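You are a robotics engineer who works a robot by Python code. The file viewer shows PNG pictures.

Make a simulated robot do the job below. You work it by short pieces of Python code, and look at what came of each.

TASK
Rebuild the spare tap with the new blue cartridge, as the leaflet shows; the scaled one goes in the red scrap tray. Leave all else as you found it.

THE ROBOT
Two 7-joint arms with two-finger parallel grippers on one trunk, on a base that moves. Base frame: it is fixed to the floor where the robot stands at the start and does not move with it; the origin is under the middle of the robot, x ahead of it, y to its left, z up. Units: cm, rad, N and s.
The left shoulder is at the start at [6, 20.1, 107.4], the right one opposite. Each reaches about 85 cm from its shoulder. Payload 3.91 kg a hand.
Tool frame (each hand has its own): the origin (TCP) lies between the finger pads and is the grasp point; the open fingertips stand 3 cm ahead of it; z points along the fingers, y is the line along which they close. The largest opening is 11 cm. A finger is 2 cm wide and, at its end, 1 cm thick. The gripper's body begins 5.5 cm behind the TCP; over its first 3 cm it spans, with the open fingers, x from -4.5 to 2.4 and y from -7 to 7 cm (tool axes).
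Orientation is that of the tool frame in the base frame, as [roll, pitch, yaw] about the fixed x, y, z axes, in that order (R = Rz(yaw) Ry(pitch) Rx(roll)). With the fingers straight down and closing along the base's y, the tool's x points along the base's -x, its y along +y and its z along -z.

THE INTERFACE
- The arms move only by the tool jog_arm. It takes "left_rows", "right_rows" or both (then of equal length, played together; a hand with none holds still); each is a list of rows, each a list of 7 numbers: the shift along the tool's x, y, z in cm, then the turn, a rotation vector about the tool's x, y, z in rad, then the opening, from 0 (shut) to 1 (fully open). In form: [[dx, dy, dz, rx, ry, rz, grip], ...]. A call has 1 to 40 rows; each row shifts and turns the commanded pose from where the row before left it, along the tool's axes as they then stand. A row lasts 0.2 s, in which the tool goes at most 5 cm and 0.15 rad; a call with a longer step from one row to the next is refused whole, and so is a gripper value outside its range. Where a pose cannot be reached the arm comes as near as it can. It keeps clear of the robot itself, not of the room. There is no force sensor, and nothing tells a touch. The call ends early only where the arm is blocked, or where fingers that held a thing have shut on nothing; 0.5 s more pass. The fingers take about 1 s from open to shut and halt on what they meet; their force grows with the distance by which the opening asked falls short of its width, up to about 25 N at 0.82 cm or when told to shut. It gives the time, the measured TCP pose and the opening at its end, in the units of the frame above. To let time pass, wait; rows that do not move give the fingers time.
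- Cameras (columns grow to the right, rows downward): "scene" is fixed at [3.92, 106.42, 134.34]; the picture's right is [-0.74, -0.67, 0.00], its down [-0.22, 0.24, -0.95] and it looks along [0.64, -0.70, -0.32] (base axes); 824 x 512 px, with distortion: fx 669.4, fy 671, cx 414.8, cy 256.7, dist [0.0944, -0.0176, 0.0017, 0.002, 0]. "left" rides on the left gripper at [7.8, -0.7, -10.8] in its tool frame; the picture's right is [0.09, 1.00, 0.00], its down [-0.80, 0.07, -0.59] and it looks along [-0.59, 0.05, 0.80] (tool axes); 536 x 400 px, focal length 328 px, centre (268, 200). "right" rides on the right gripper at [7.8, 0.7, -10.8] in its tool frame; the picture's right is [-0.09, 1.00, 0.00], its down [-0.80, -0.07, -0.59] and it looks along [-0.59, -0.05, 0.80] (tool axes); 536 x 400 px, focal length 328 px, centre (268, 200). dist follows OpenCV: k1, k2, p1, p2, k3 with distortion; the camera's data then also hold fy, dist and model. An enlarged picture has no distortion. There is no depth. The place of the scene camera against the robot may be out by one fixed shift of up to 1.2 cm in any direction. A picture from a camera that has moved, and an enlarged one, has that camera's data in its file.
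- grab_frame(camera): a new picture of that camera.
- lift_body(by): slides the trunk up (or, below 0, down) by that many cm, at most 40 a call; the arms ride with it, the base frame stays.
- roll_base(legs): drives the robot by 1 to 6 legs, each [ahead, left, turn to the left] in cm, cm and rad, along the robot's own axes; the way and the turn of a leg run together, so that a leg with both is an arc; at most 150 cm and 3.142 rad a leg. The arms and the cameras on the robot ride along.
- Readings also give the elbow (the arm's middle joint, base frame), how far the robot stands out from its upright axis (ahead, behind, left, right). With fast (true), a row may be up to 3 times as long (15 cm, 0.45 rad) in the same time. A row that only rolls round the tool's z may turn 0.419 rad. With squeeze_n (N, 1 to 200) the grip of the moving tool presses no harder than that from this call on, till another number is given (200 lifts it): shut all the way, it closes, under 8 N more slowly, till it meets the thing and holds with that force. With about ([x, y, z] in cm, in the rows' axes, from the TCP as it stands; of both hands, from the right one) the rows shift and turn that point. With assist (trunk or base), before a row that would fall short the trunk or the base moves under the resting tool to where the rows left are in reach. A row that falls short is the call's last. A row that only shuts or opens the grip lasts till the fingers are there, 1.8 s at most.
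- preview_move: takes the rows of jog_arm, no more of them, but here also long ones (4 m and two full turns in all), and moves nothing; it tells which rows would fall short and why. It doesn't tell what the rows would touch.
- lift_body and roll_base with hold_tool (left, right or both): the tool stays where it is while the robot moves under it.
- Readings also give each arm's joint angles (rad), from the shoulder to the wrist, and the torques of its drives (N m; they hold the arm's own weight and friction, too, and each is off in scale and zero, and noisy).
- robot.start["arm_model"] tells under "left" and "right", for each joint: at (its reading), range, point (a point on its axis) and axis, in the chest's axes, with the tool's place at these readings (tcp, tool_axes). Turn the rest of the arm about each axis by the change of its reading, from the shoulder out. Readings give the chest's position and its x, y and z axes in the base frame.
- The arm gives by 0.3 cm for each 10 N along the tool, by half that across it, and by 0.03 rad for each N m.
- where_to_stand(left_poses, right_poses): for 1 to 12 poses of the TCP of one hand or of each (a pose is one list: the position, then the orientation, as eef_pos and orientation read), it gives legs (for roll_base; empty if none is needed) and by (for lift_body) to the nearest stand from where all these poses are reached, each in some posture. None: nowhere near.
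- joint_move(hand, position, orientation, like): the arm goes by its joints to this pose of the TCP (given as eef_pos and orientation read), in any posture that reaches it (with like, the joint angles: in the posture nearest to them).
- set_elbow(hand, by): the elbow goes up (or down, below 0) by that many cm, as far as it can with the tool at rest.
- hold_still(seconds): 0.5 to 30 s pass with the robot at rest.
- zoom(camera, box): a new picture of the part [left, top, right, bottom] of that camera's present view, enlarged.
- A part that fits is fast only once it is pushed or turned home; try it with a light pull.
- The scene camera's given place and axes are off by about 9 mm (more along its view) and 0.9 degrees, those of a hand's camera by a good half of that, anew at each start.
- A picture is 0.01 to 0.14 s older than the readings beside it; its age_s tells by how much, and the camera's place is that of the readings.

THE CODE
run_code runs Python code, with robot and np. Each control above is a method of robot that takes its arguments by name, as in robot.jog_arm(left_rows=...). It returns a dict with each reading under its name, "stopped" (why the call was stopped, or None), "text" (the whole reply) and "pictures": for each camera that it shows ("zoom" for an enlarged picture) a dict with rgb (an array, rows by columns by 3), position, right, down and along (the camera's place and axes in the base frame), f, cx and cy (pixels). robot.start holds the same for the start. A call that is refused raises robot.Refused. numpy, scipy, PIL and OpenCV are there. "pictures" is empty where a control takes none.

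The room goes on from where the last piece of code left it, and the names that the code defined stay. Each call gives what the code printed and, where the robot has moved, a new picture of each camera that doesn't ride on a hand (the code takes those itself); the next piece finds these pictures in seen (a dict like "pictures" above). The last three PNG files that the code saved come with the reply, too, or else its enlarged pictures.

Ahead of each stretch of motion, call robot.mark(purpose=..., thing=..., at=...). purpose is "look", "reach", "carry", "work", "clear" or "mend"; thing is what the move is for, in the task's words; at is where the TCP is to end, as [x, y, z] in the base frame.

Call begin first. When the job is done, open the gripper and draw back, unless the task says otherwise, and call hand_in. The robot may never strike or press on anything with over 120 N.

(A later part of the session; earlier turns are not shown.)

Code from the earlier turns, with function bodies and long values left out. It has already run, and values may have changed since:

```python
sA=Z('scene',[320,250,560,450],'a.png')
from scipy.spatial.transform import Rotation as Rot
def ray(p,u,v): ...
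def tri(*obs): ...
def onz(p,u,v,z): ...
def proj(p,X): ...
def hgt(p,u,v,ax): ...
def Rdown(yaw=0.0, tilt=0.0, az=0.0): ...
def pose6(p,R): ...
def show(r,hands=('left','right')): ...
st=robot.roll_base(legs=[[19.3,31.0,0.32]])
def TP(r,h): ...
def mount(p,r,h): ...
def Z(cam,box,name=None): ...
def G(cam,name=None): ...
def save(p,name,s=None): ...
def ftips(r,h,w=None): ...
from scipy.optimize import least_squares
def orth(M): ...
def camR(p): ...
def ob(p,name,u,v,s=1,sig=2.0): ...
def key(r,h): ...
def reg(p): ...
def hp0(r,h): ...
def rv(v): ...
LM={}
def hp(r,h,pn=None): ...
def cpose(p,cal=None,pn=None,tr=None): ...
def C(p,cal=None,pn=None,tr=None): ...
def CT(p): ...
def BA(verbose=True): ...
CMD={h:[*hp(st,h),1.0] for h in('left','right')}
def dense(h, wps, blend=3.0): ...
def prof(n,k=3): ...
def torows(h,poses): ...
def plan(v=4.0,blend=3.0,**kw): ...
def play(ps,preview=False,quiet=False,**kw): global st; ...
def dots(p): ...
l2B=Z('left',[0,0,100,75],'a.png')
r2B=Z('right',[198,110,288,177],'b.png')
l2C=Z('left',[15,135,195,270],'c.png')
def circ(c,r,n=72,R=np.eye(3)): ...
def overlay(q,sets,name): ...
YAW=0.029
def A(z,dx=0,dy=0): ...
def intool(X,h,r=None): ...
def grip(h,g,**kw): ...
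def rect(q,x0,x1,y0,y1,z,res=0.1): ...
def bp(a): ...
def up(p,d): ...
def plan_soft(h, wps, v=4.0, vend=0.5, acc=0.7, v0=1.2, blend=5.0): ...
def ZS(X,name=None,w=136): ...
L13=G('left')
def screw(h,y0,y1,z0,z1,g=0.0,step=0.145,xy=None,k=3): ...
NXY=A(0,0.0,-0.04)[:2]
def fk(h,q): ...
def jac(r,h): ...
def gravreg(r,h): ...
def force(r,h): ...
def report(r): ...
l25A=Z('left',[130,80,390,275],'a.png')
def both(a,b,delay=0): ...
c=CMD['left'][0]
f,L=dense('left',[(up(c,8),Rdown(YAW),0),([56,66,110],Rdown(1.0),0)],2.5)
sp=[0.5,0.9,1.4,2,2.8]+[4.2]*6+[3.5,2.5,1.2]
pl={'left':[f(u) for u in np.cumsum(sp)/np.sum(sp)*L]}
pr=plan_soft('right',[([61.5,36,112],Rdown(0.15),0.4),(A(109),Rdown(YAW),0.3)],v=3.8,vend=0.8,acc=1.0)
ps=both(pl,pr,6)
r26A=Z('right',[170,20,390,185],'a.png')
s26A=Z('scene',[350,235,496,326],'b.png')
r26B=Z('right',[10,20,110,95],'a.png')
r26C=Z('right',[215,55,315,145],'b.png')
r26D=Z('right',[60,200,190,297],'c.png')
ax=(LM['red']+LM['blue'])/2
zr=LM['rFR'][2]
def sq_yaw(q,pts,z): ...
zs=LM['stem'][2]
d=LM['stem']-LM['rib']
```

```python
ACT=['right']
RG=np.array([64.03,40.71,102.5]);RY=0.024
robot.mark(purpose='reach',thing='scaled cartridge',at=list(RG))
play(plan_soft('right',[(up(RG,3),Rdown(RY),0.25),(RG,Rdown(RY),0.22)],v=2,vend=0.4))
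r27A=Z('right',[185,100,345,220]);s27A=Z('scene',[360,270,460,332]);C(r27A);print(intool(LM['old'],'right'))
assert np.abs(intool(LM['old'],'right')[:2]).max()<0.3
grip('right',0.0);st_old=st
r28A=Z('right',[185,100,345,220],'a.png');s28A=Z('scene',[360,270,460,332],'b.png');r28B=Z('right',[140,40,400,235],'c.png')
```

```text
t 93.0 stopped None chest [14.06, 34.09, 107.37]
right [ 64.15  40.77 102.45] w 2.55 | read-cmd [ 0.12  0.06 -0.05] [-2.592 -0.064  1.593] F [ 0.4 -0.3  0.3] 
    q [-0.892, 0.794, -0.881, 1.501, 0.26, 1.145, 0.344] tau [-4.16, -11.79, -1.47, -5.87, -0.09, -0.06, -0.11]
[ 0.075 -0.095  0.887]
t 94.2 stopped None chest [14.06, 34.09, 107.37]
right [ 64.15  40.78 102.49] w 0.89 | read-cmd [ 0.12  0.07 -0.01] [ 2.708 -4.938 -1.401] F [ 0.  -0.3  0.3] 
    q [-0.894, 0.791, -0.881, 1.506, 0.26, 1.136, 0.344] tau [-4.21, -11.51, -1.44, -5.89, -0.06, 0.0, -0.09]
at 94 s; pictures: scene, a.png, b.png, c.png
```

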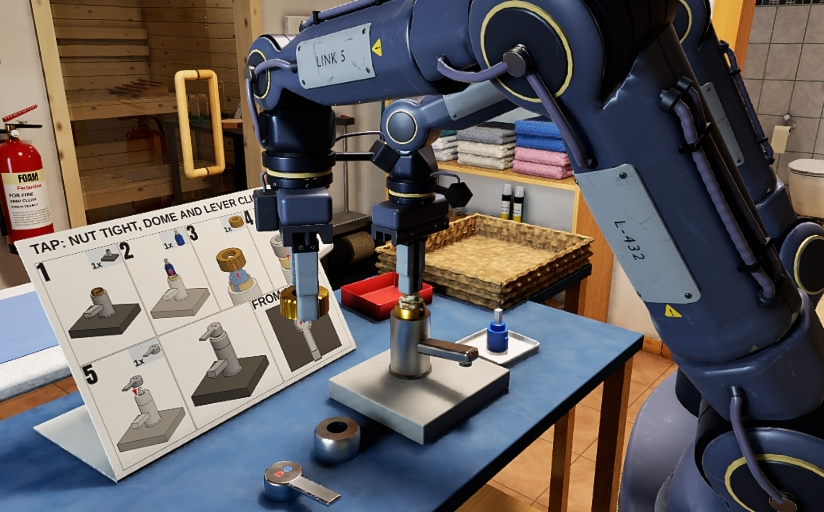

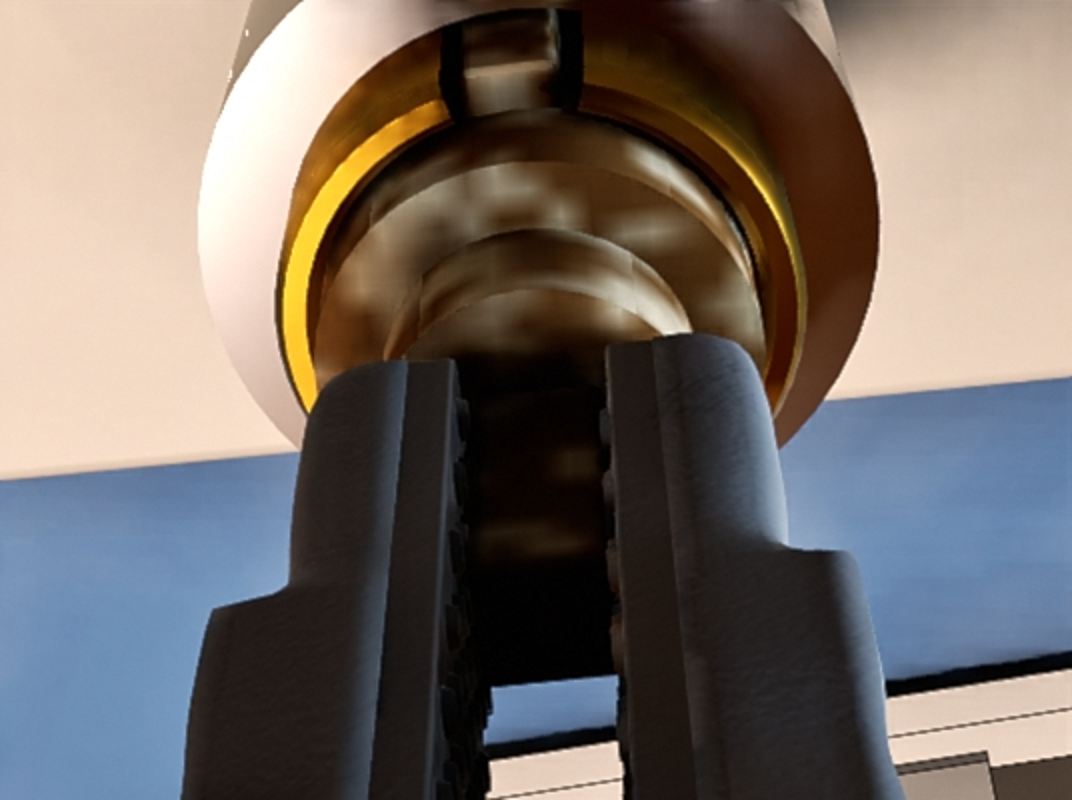

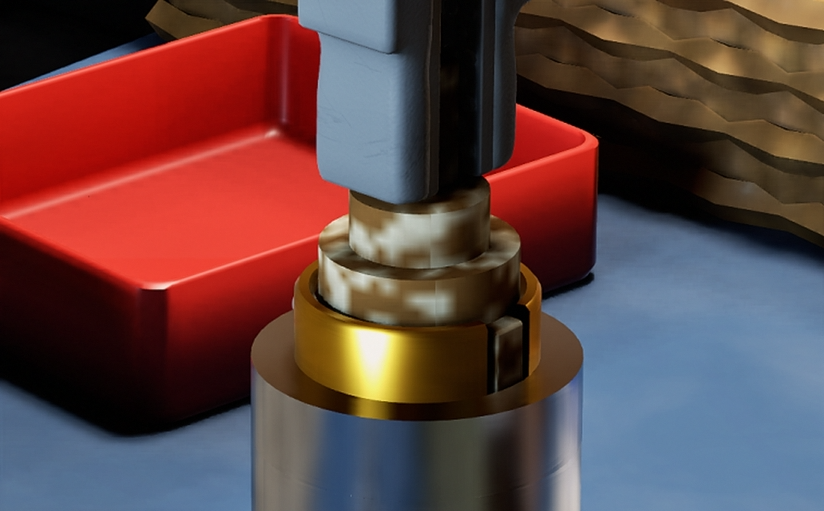

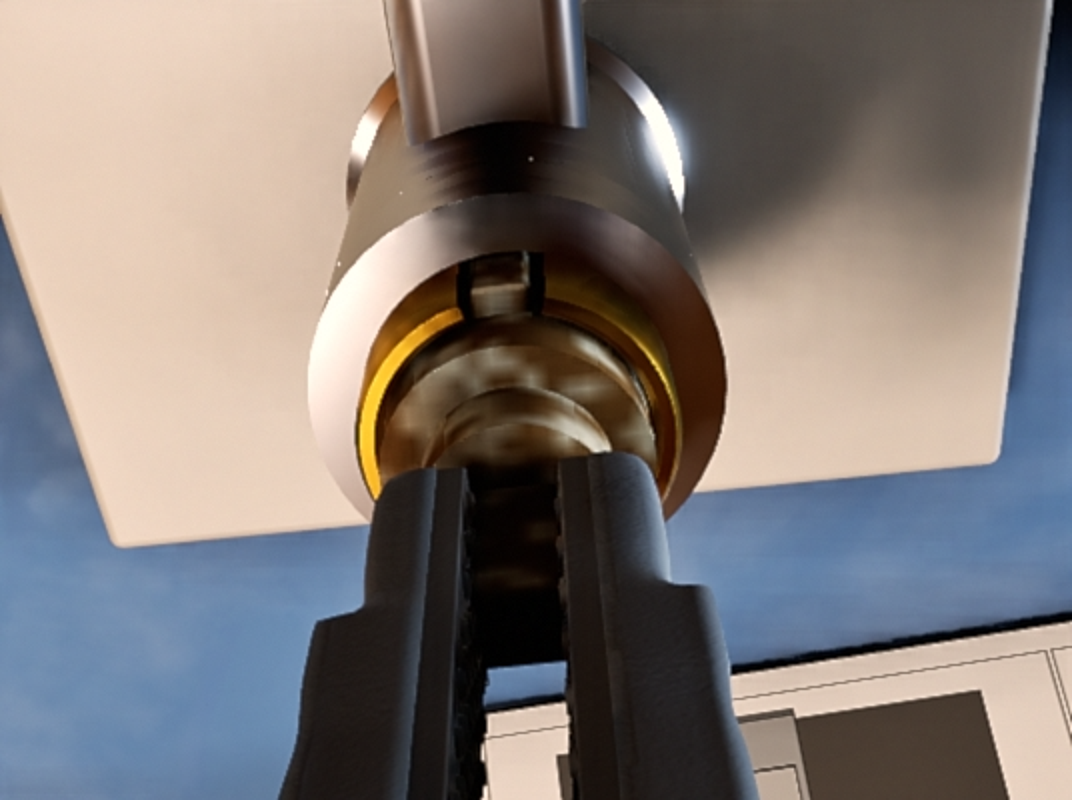

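```python
robot.mark(purpose='work',thing='scaled cartridge',at=list(up(RG,4)))
play(plan(v=0.9,right=[(up(RG,4),Rdown(RY),0.0)]));st_old4=st
r29A=Z('right',[185,60,345,180],'a.png');s29A=Z('scene',[360,270,460,332],'b.png');r29B=Z('right',[185,100,345,220],'c.png')
PT=np.array([88.0,20.3,92.1])
ps=plan_soft('right',[([68,36,107.5],Rdown(RY),0),([87.0,21,100],Rdown(-0.07),0),(PT,Rdown(-0.07),0)],vend=0.3,blend=4)
play(ps,preview=True)
for p in ps['right']: print(p[0])
```

```text
t 95.9 stopped None chest [14.06, 34.09, 107.37]
right [ 63.96  40.75 106.63] w 0.89 | read-cmd [-0.07  0.04  0.13] [ 2.708 -4.938 -1.401] F [ 0.1 -0.2  0.9] 
    q [-0.923, 0.744, -0.901, 1.442, 0.223, 1.243, 0.372] tau [-3.55, -11.28, -1.22, -6.54, -0.03, 0.01, -0.12]
every row is in reach
[ 64.725  39.886 106.675]
[ 66.114  38.238 107.024]
[ 68.304  35.92  107.12 ]
[ 70.961  33.662 106.331]
[ 73.689  31.508 105.254]
[ 76.418  29.354 104.177]
[ 79.146  27.2   103.1  ]
[ 81.875  25.046 102.023]
[ 84.578  22.912 100.918]
[86.487 21.418 99.138]
[87.353 20.757 96.919]
[87.659 20.539 94.797]
[87.852 20.404 93.269]
[87.966 20.324 92.37 ]
[88.  20.3 92.1]
at 96 s; pictures: scene, a.png, b.png, c.png
```

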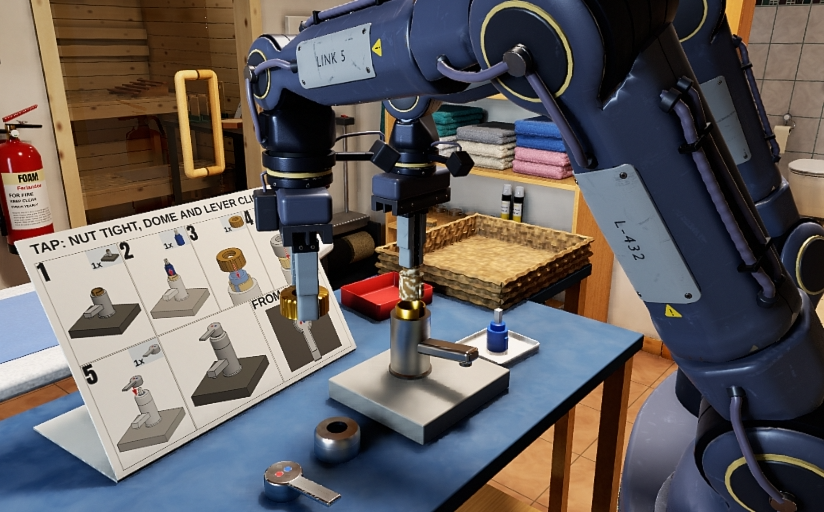

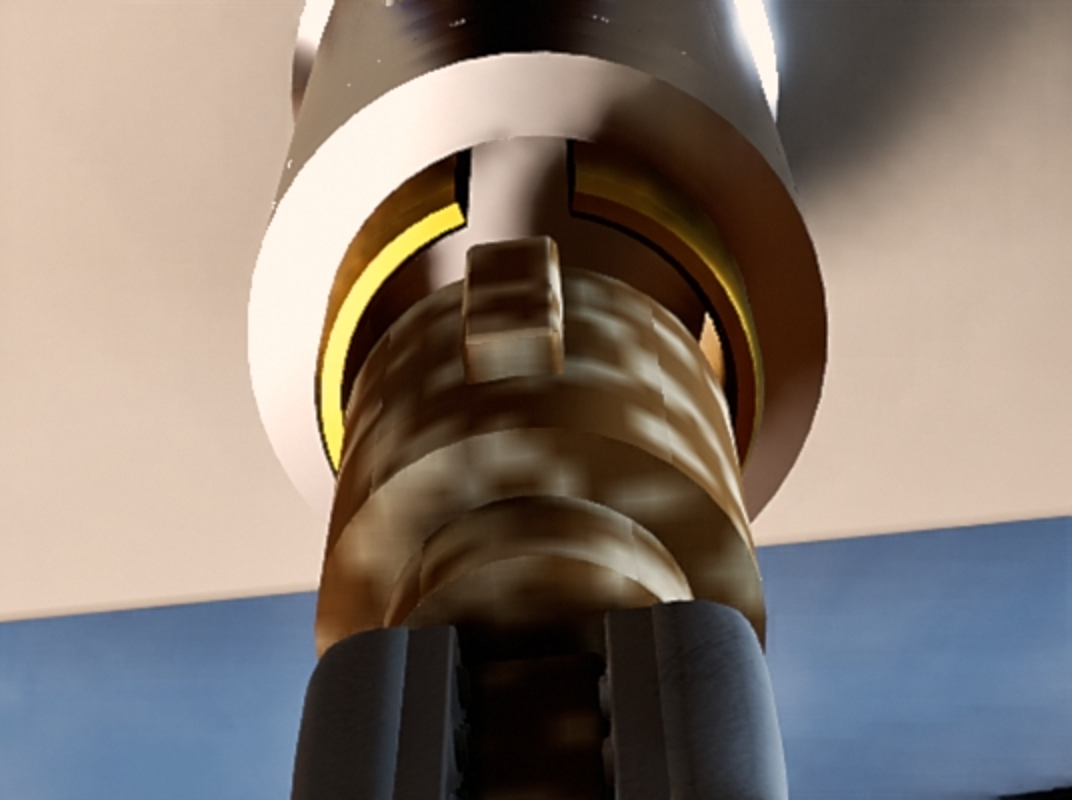

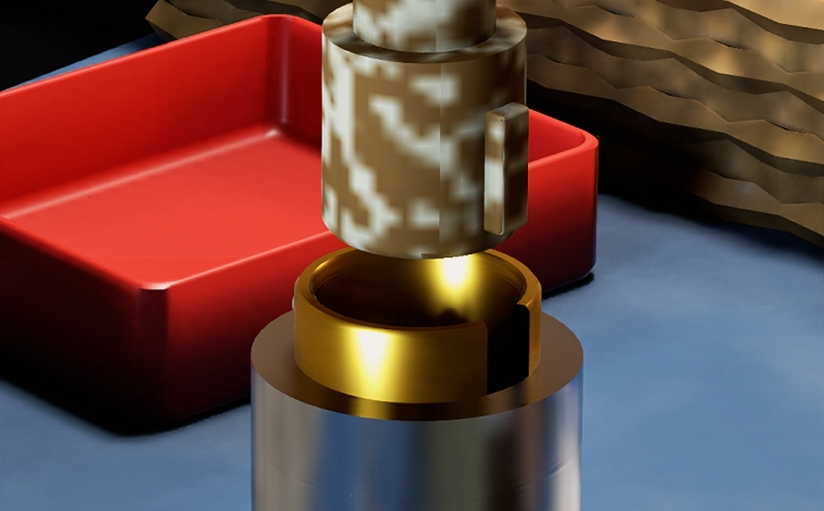

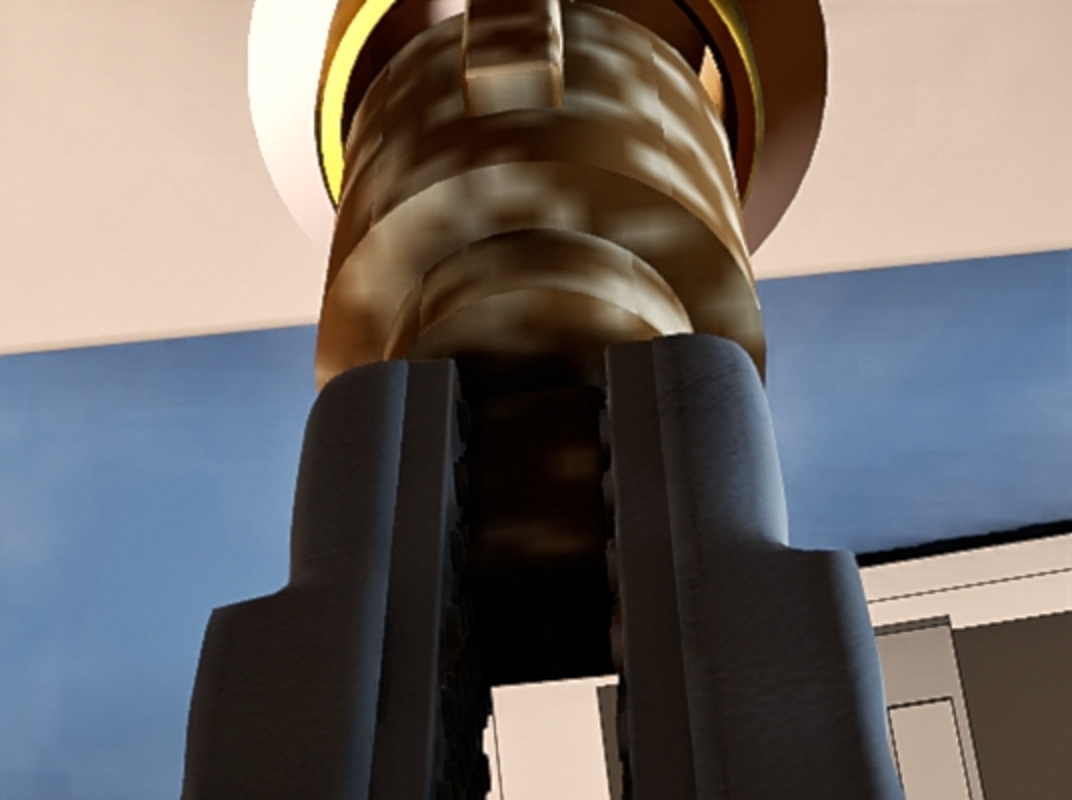

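```python
robot.mark(purpose='carry',thing='scaled cartridge',at=list(PT))
play(ps)
r30A=Z('right',[100,20,440,275],'a.png');s30A=ZS(up(PT,-5),'b.png')
```

```text
t 99.2 stopped None chest [14.09, 34.04, 107.34]
right [88.21 20.11 92.33] w 0.89 | read-cmd [ 0.21 -0.19  0.23] [ 2.515 -1.182 -2.591] F [ 0.2  0.4 -4. ] 
    q [0.021, 1.185, -0.752, 0.588, 0.363, 1.37, 0.021] tau [-6.97, -16.94, -1.11, -4.85, 0.06, -0.06, -0.01]
at 99 s; pictures: scene, a.png, b.png
```

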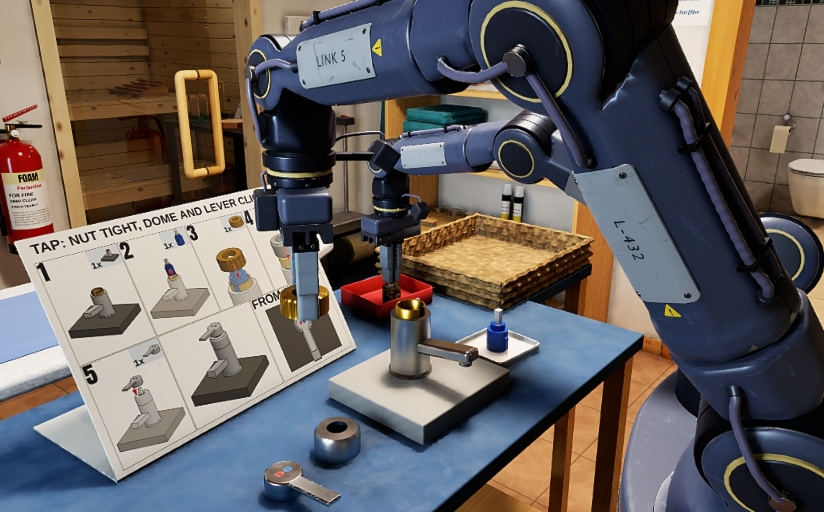

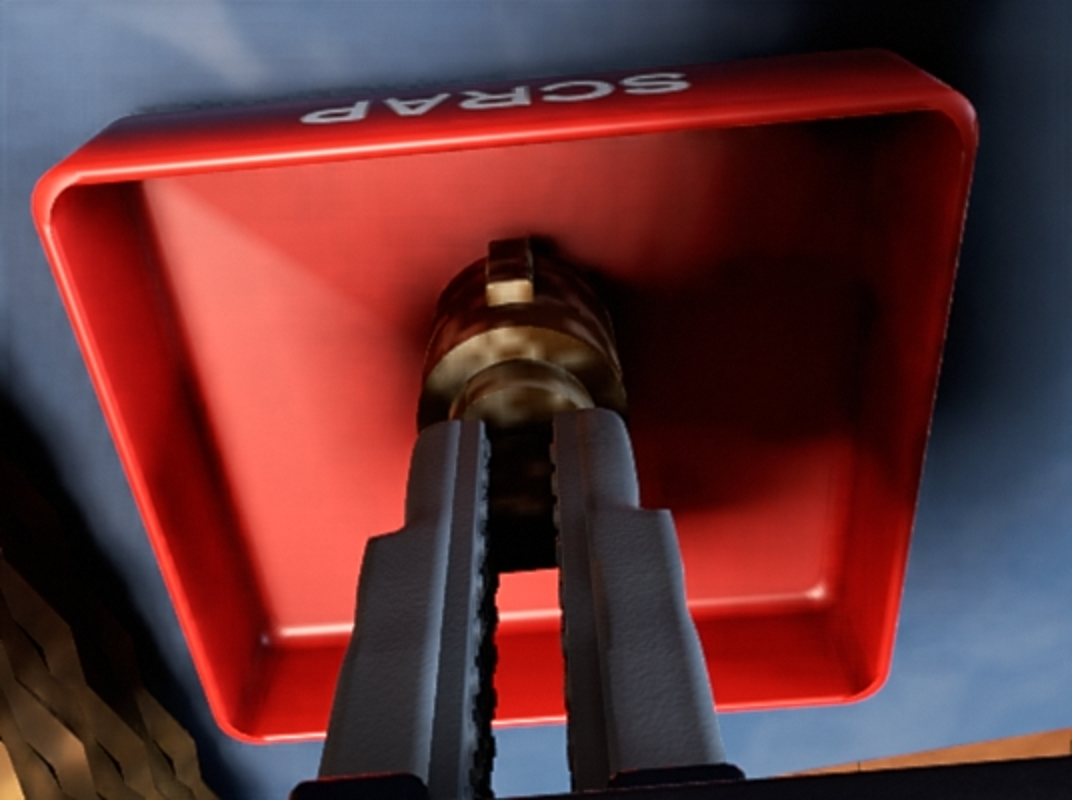

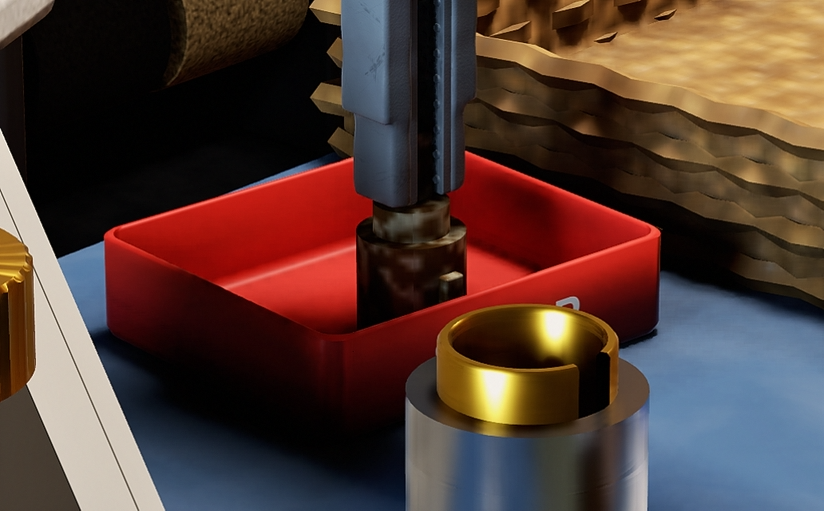

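```python
sEmpty=Z('scene',[360,270,460,332])
robot.mark(purpose='clear',thing='scaled cartridge',at=list(up(PT,5)))
grip('right',0.28,quiet=True)
NG=np.array([62.17,21.62,92.08]);NYAW=-0.04
robot.mark(purpose='reach',thing='new blue cartridge',at=list(NG))
play(plan_soft('right',[([87,20.35,98.5],Rdown(-0.07),0.3),(up(NG,7),Rdown(NYAW),0.3),(NG,Rdown(NYAW),0.24)],vend=0.3,blend=3.5))
r31A=Z('right',[185,100,345,220],'a.png');s31A=ZS(up(NG,-4),'b.png',110);C(r31A);print(intool(LM['stem'],'right'));save(r27A,'c.png')
```

```text
t 103.4 stopped None chest [14.16, 34.05, 107.43]
right [62.32 21.75 92.05] w 2.81 | read-cmd [ 0.15  0.13 -0.03] [ 2.59  -0.106 -1.593] F [-0.2 -0.2  1.2] 
    q [-0.562, 0.651, -0.906, 1.937, 0.246, 0.698, -0.038] tau [-4.04, -9.39, -0.64, -4.29, -0.07, 0.03, -0.06]
[ 0.182 -0.125  0.838]
at 103 s; pictures: scene, a.png, b.png, c.png
```

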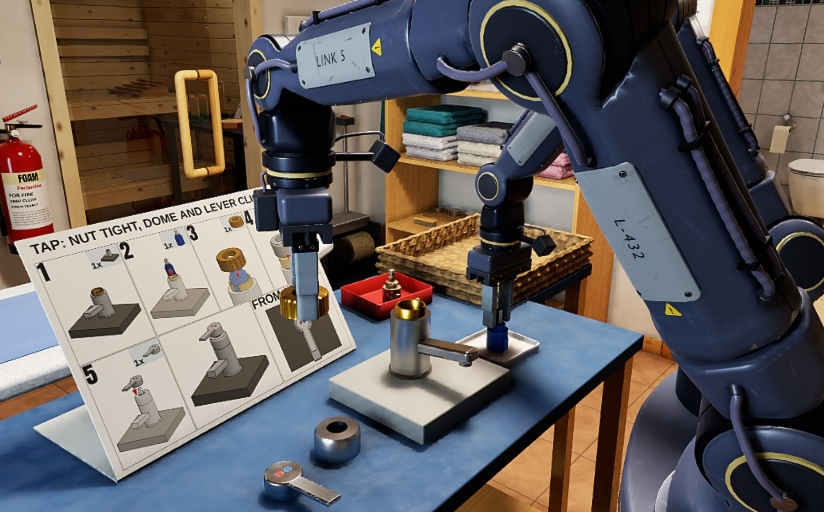

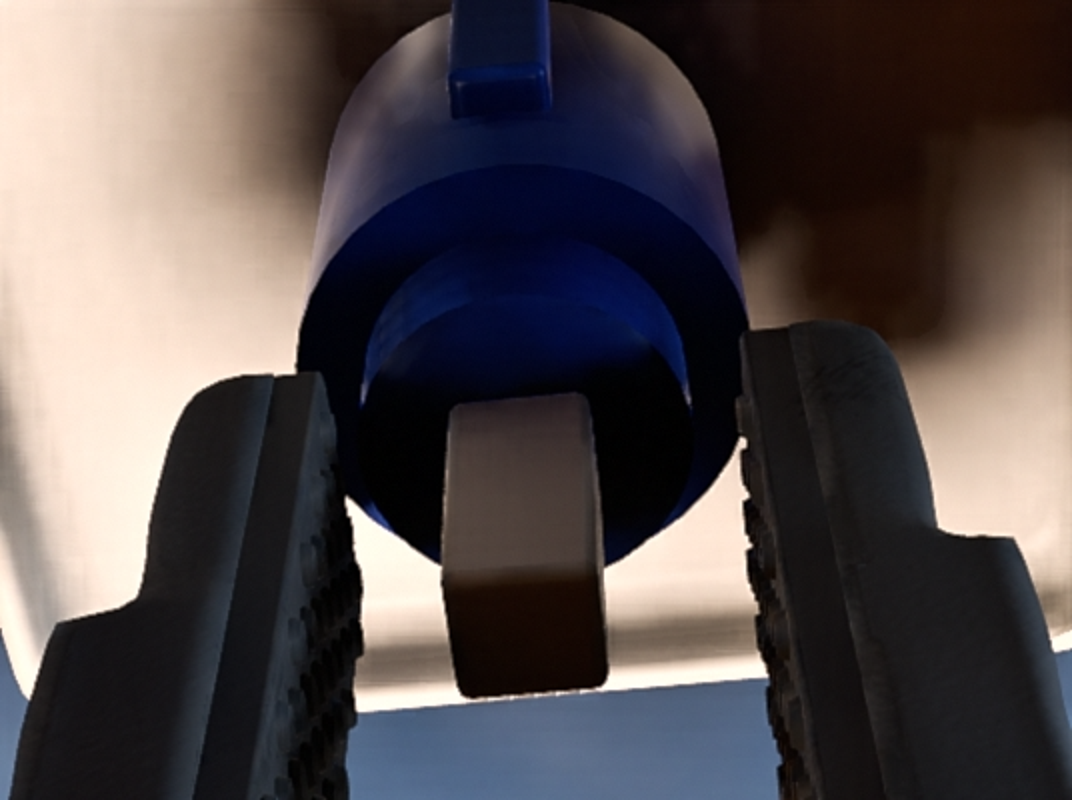

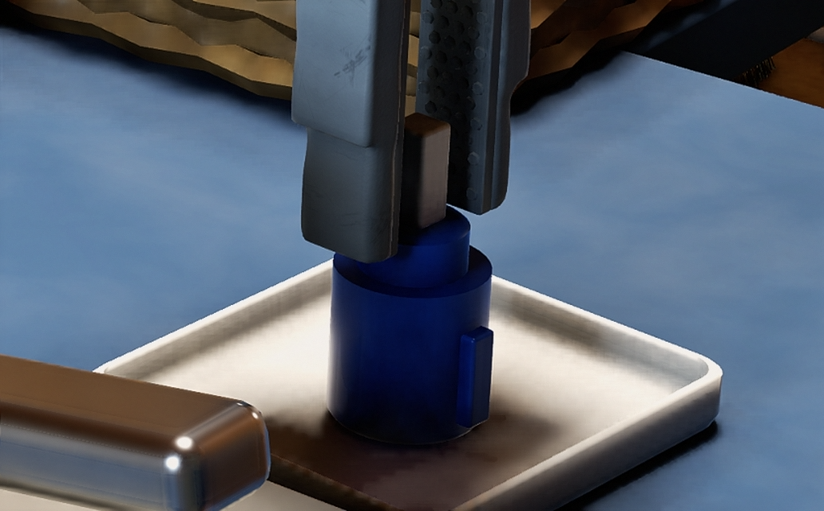

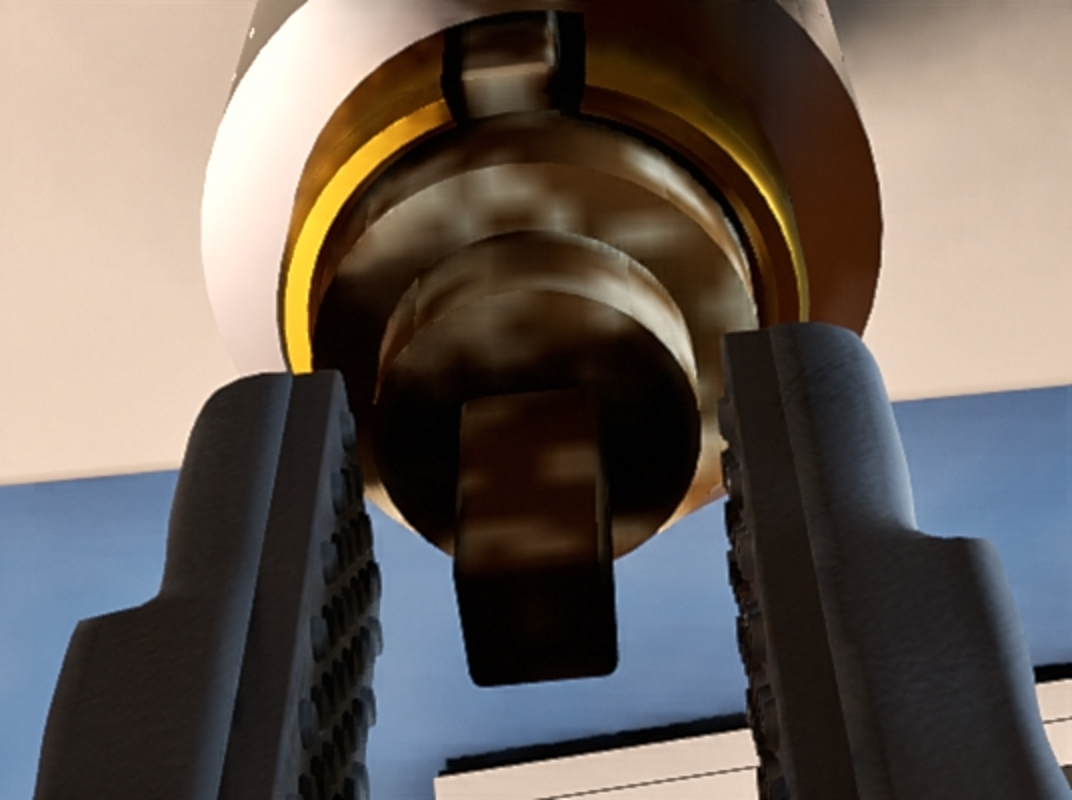

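```python
grip('right',0.0)
r32A=Z('right',[185,100,345,220])
robot.mark(purpose='carry',thing='new blue cartridge',at=list(RG))
RI=RG+[0.0,0.02,0];RY2=0.028
play(plan_soft('right',[(up(NG,9),Rdown(NYAW),0),([63.3,32,109],Rdown(0.0),0),(up(RI,6.8),Rdown(RY2),0),(up(RI,3.7),Rdown(RY2),0)],v=3.6,vend=0.3,blend=4,v0=0.8))
r33A=Z('right',[185,60,345,180],'a.png');s33A=Z('scene',[360,270,460,332],'b.png')
```

```text
t 104.3 stopped None chest [14.13, 34.06, 107.44]
right [62.25 21.81 92.19] w 0.87 | read-cmd [0.08 0.19 0.11] [ 1.673  1.933 -1.594] F [ 0.4 -0.4 -4.2] 
    q [-0.565, 0.651, -0.908, 1.936, 0.244, 0.703, -0.033] tau [-2.92, -8.18, -0.79, -3.54, -0.03, -0.08, -0.13]
t 107.4 stopped None chest [14.16, 34.1, 107.4]
right [ 64.1   40.92 106.06] w 0.87 | read-cmd [ 0.07  0.19 -0.14] [ 2.537  2.07  -1.41 ] F [0.3 0.  0.5] 
    q [-0.927, 0.766, -0.929, 1.442, 0.26, 1.243, 0.344] tau [-4.55, -10.75, -1.31, -6.4, -0.04, -0.05, -0.09]
at 107 s; pictures: scene, a.png, b.png
```

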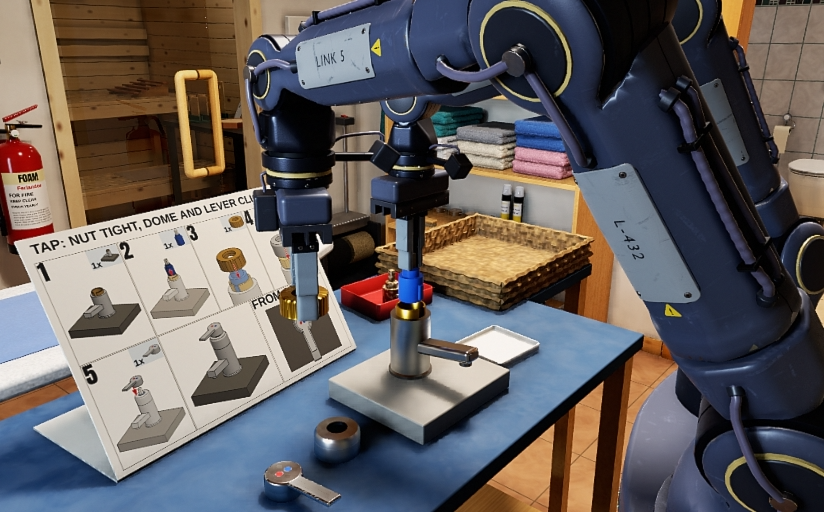

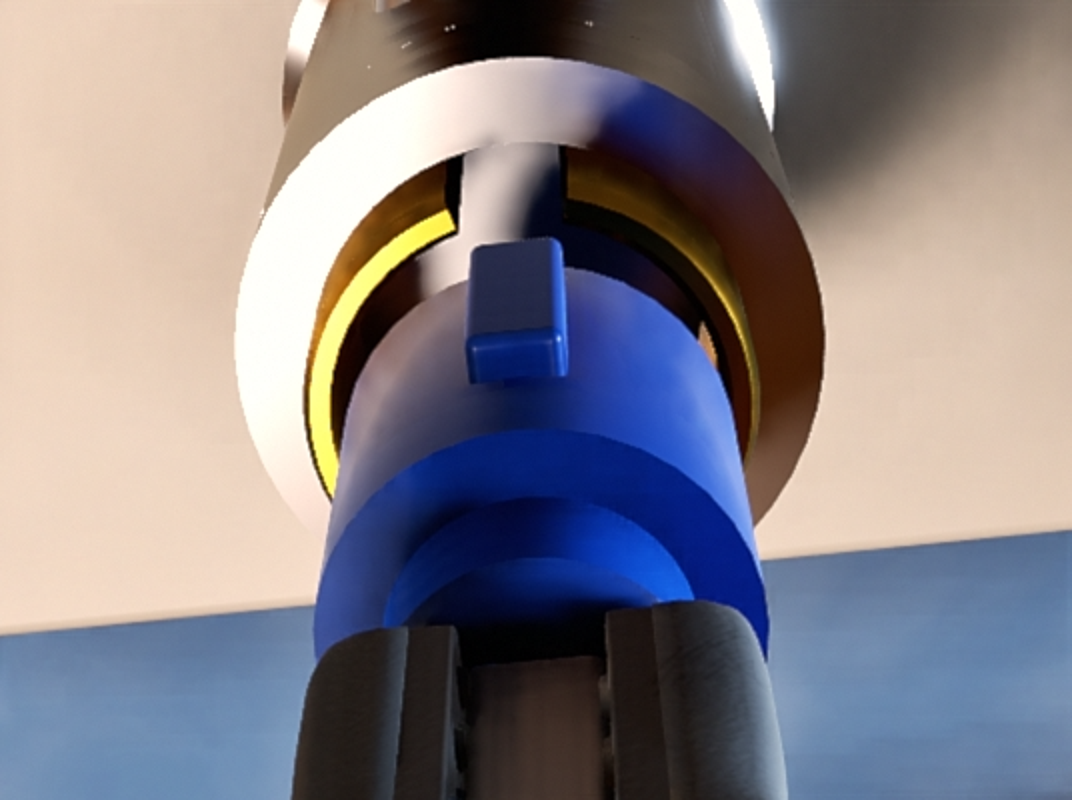

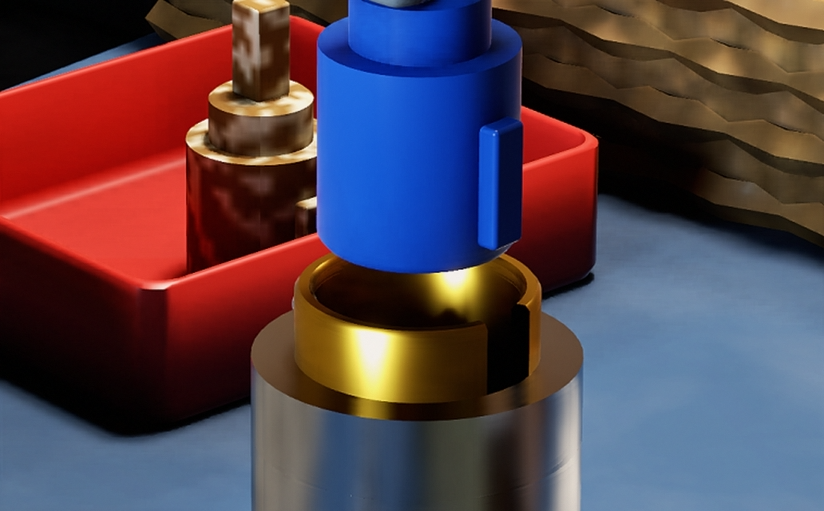

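```python
def fitc(q,pts,z,s=2,r=None):
    P=np.array([onz(q,u/s,v/s,z)[:2] for u,v in pts])
    if r is None:
        o=least_squares(lambda x:np.linalg.norm(P-x[:2],axis=1)-x[2],np.r_[ax[:2],2]);return o.x,np.abs(o.fun).max().round(3)
    o=least_squares(lambda x:np.linalg.norm(P-x[:2],axis=1)-r,ax[:2]);return o.x,np.abs(o.fun).max().round(3)
q=C(r33A);qs=C(s33A);print(hp(st,'right')[0])
print('scene: collar',hgt(qs,418,284,ax),'cart bottom',hgt(qs,419.5,236,ax),'shoulder',hgt(qs,419.8,42,ax),'body',hgt(qs,417.5,355,ax))
zsh=hgt(qs,419.8,42,ax)[2]
print('body',fitc(q,[(234,345),(265,220),(330,130),(430,72),(530,56),(640,77),(740,145),(800,235),(825,335),(800,455),(262,455)],96.17))
print('shoulder',fitc(q,[(313,640),(335,550),(400,476),(470,440),(540,429),(620,443),(700,490),(750,560),(769,630)],zsh))
print('bottom',fitc(q,[(345,410),(380,345),(430,298),(465,280),(575,268),(630,282),(680,315),(715,360)],zsh-3.5))
print('slot',onz(q,444/2,210/2,97.5),onz(q,568/2,201/2,97.5),'rib',onz(q,469/2,248/2,zsh-3.3),onz(q,561/2,238/2,zsh-3.3))
```

```text
[ 64.214  40.932 106.158]
scene: collar [64.061 40.782 97.471] cart bottom [64.044 40.767 98.371] shoulder [ 64.049  40.771 101.951] body [64.065 40.785 96.131]
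body (array([64.128, 40.858,  2.862]), np.float64(0.02))
shoulder (array([64.112, 40.922,  1.724]), np.float64(0.016))
bottom (array([64.186, 40.956,  1.795]), np.float64(0.015))
slot [62.166 40.259 97.5  ] [62.174 41.347 97.5  ] rib [62.136 40.505 98.651] [62.113 41.273 98.651]
at 107 s; pictures: none, as the robot has not moved
```

```python
RI=RI+[0.04,-0.09,0]
play(plan(v=0.5,blend=0.2,right=[(up(RI,3.2),Rdown(RY2),0),(up(RI,1.6),Rdown(RY2),0)]))
if force(st,'right')[2]>-6:
    play(plan(v=0.5,right=[(up(RI,-0.1),Rdown(RY2),0)]))
r34A=Z('right',[185,100,345,220],'a.png');s34A=Z('scene',[360,270,460,332],'b.png')
```

```text
t 109.0 stopped None chest [14.06, 33.99, 107.53]
right [ 64.11  40.69 104.15] w 0.87 | read-cmd [0.04 0.05 0.05] [ 3.673 -2.901 -1.402] F [-1.8 -1.3 -1.6] 
    q [-0.913, 0.78, -0.913, 1.484, 0.269, 1.182, 0.333] tau [-3.93, -10.4, -1.06, -4.89, -0.13, 0.45, -0.13]
t 110.4 stopped None chest [14.06, 34.0, 107.53]
right [ 64.09  40.71 102.45] w 0.87 | read-cmd [0.02 0.07 0.05] [ 3.673 -2.901 -1.402] F [-2.2 -1.9 -0.9] 
    q [-0.897, 0.798, -0.897, 1.51, 0.279, 1.136, 0.325] tau [-3.78, -10.44, -1.55, -4.93, -0.18, 0.59, -0.09]
at 110 s; pictures: scene, a.png, b.png
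```

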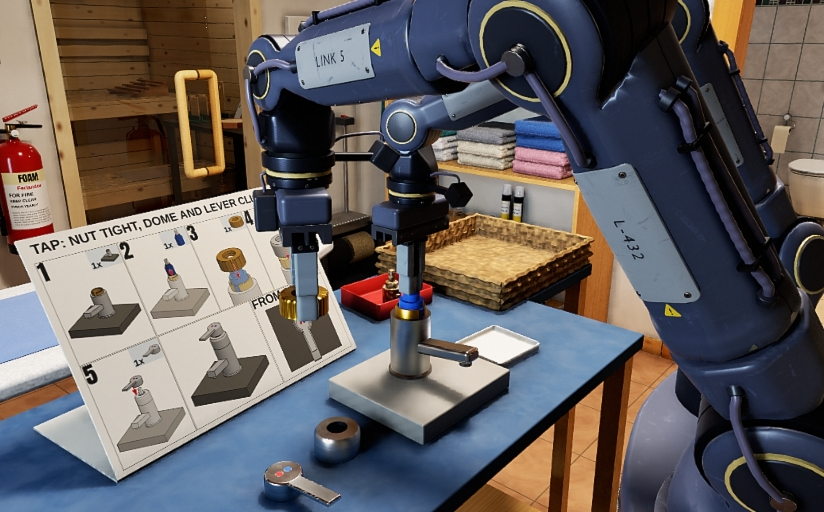

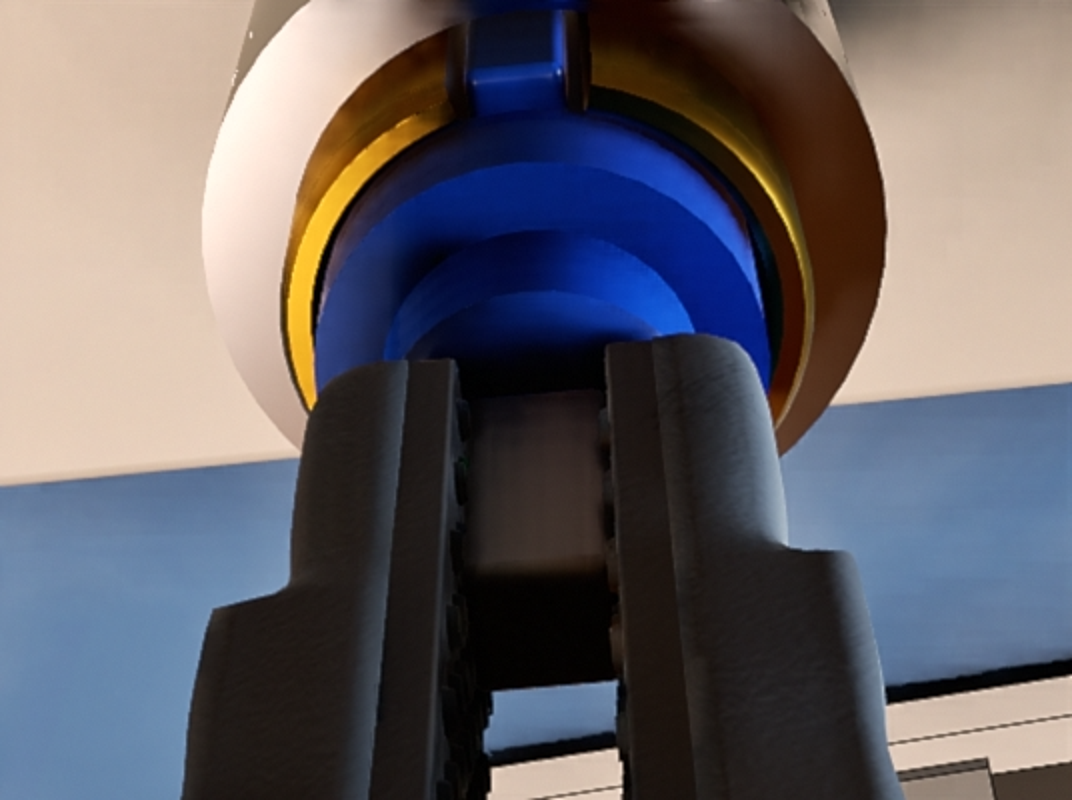

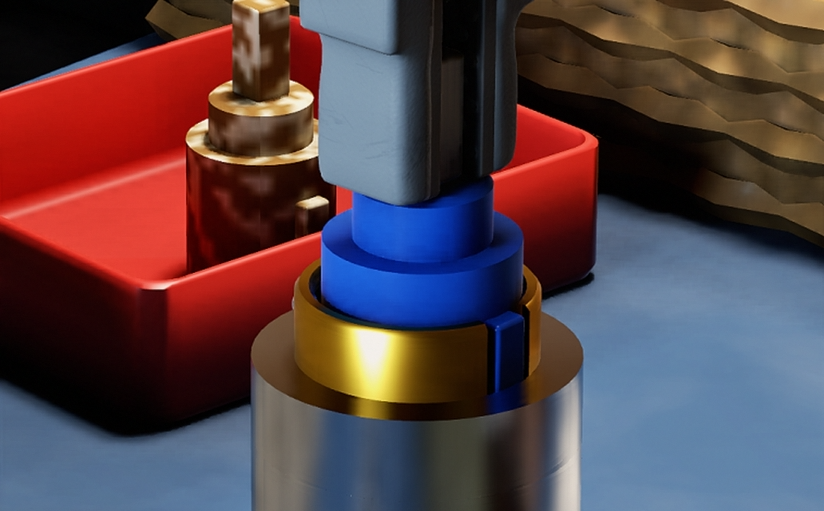

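```python
RI=RI+[0.04,0.04,0]
robot.mark(purpose='work',thing='new blue cartridge',at=list(up(RI,-0.2)))
play(plan(v=0.2,right=[(up(RI,-0.6),Rdown(RY2),0)]))
r35A=Z('right',[185,100,345,220],'a.png');s35A=Z('scene',[360,270,460,332],'b.png')
```

```text
t 111.4 stopped None chest [13.98, 34.09, 107.48]
right [ 64.1   40.74 102.41] w 0.87 | read-cmd [-0.01  0.06  0.51] [ 3.618 -0.903 -2.406] F [  0.4   1.3 -12.2] 
    q [-0.894, 0.805, -0.895, 1.503, 0.279, 1.141, 0.326] tau [-2.18, -6.99, 0.01, -3.29, 0.2, -0.12, -0.09]
at 111 s; pictures: scene, a.png, b.png
```

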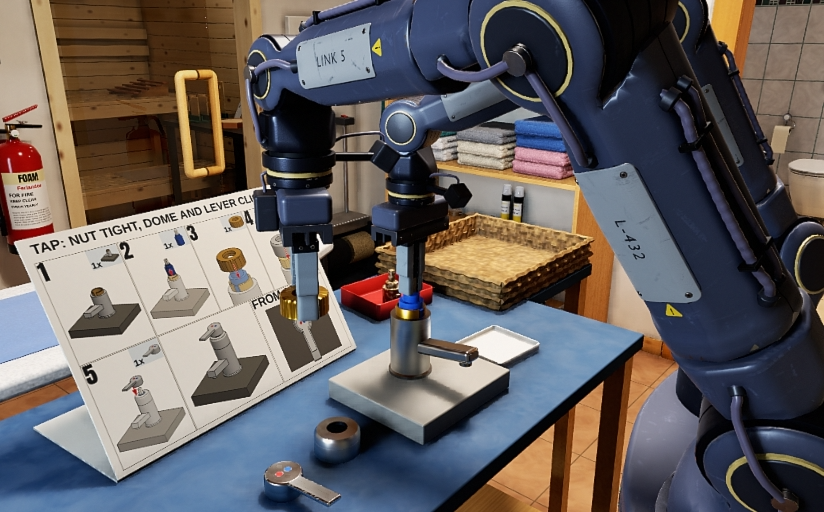

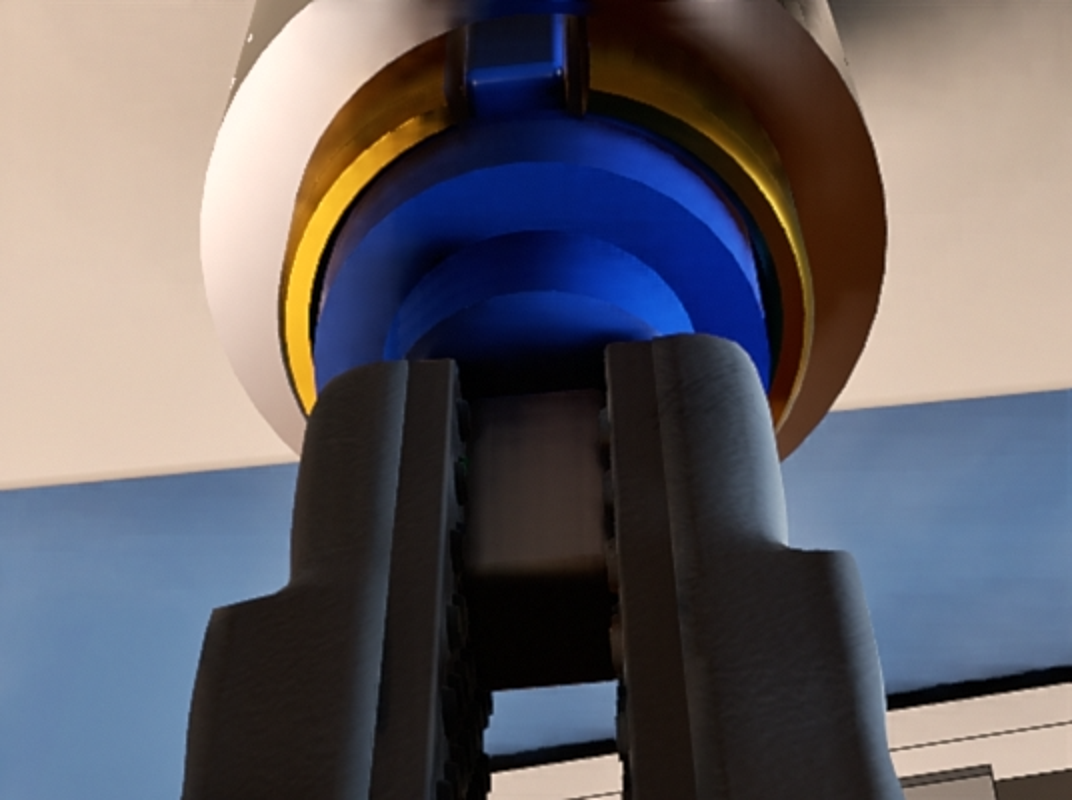

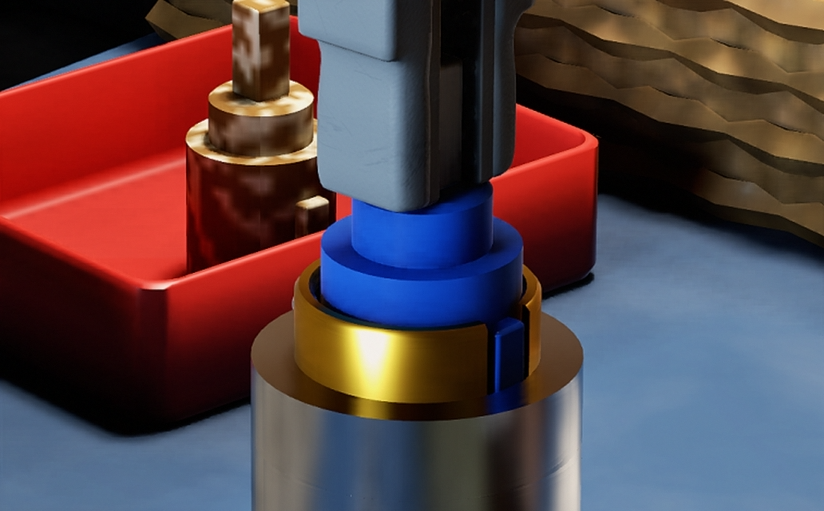

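```python
robot.mark(purpose='clear',thing='new blue cartridge',at=[51,18,114])
play({'right':[(up(RI,-0.1),Rdown(RY2),0.0),(up(RI,-0.1),Rdown(RY2),0.28)]},quiet=True)
l36A=Z('left',[130,80,390,275],'c.png')
qt=CT(l25A)
P=np.array([onz(qt,u/2,v/2,1.22)[:2] for u,v in [(414,440),(440,382),(485,355),(530,349),(585,363),(625,398),(643,445),(625,497),(585,526),(440,505)]])
o=least_squares(lambda x:np.linalg.norm(P-x[:2],axis=1)-x[2],[0,0,1.3]);print('nut in tool',o.x,np.abs(o.fun).max())
NIN=np.r_[o.x[:2],0]
NP=np.r_[NXY+[0.02,0],0]-Rdown(2.3)@NIN;print(NP)
pr=plan_soft('right',[(up(RI,7),Rdown(RY2),0.35),([51,18,114],Rdown(0.3),0.6)],v=4.2,vend=1.2,acc=1.3,blend=3,v0=1.0)
pl=plan_soft('left',[([62.5,46,110],Rdown(2.0),0),(up(NP,108.5),Rdown(2.25),0),(up(NP,103.0),Rdown(2.3),0)],v=4.0,vend=0.3,blend=2.5)
ps=both(pr,pl,5);play(ps,preview=True)
print([round(float(np.linalg.norm(a[0][:2]-b[0][:2])),1) for a,b in zip(ps['left'],ps['right'])])
robot.mark(purpose='carry',thing='nut',at=list(up(NP,100.5)))
ACT=['left'];play(ps)
l37A=Z('left',[130,80,390,275],'a.png');s37A=Z('scene',[360,270,460,332],'b.png')
```

```text
nut in tool [-0.008 -0.026  1.25 ] 0.016384261803541467
[64.096 40.726  0.   ]
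every row is in reach
[26.6, 26.6, 26.9, 28.8, 31.9, 34.3, 36.3, 37.7, 38.7, 38.7, 37.6, 35.5, 33.4, 31.4, 29.4, 27.6, 26.5, 26.2, 26.2, 26.2, 26.2]
t 117.5 stopped None chest [14.13, 33.99, 107.44]
left [ 64.04  40.65 103.27] w 4.98 | read-cmd [-0.056 -0.076  0.27 ] [3.325 3.781 4.594] F [0.1 0.3 1.1] 
    q [-0.583, 0.941, 0.133, 1.127, -0.391, 1.332, 2.805] tau [-5.06, -17.21, 2.66, -6.08, -0.09, 0.03, -0.01]
at 118 s; pictures: scene, c.png, a.png, b.png
```

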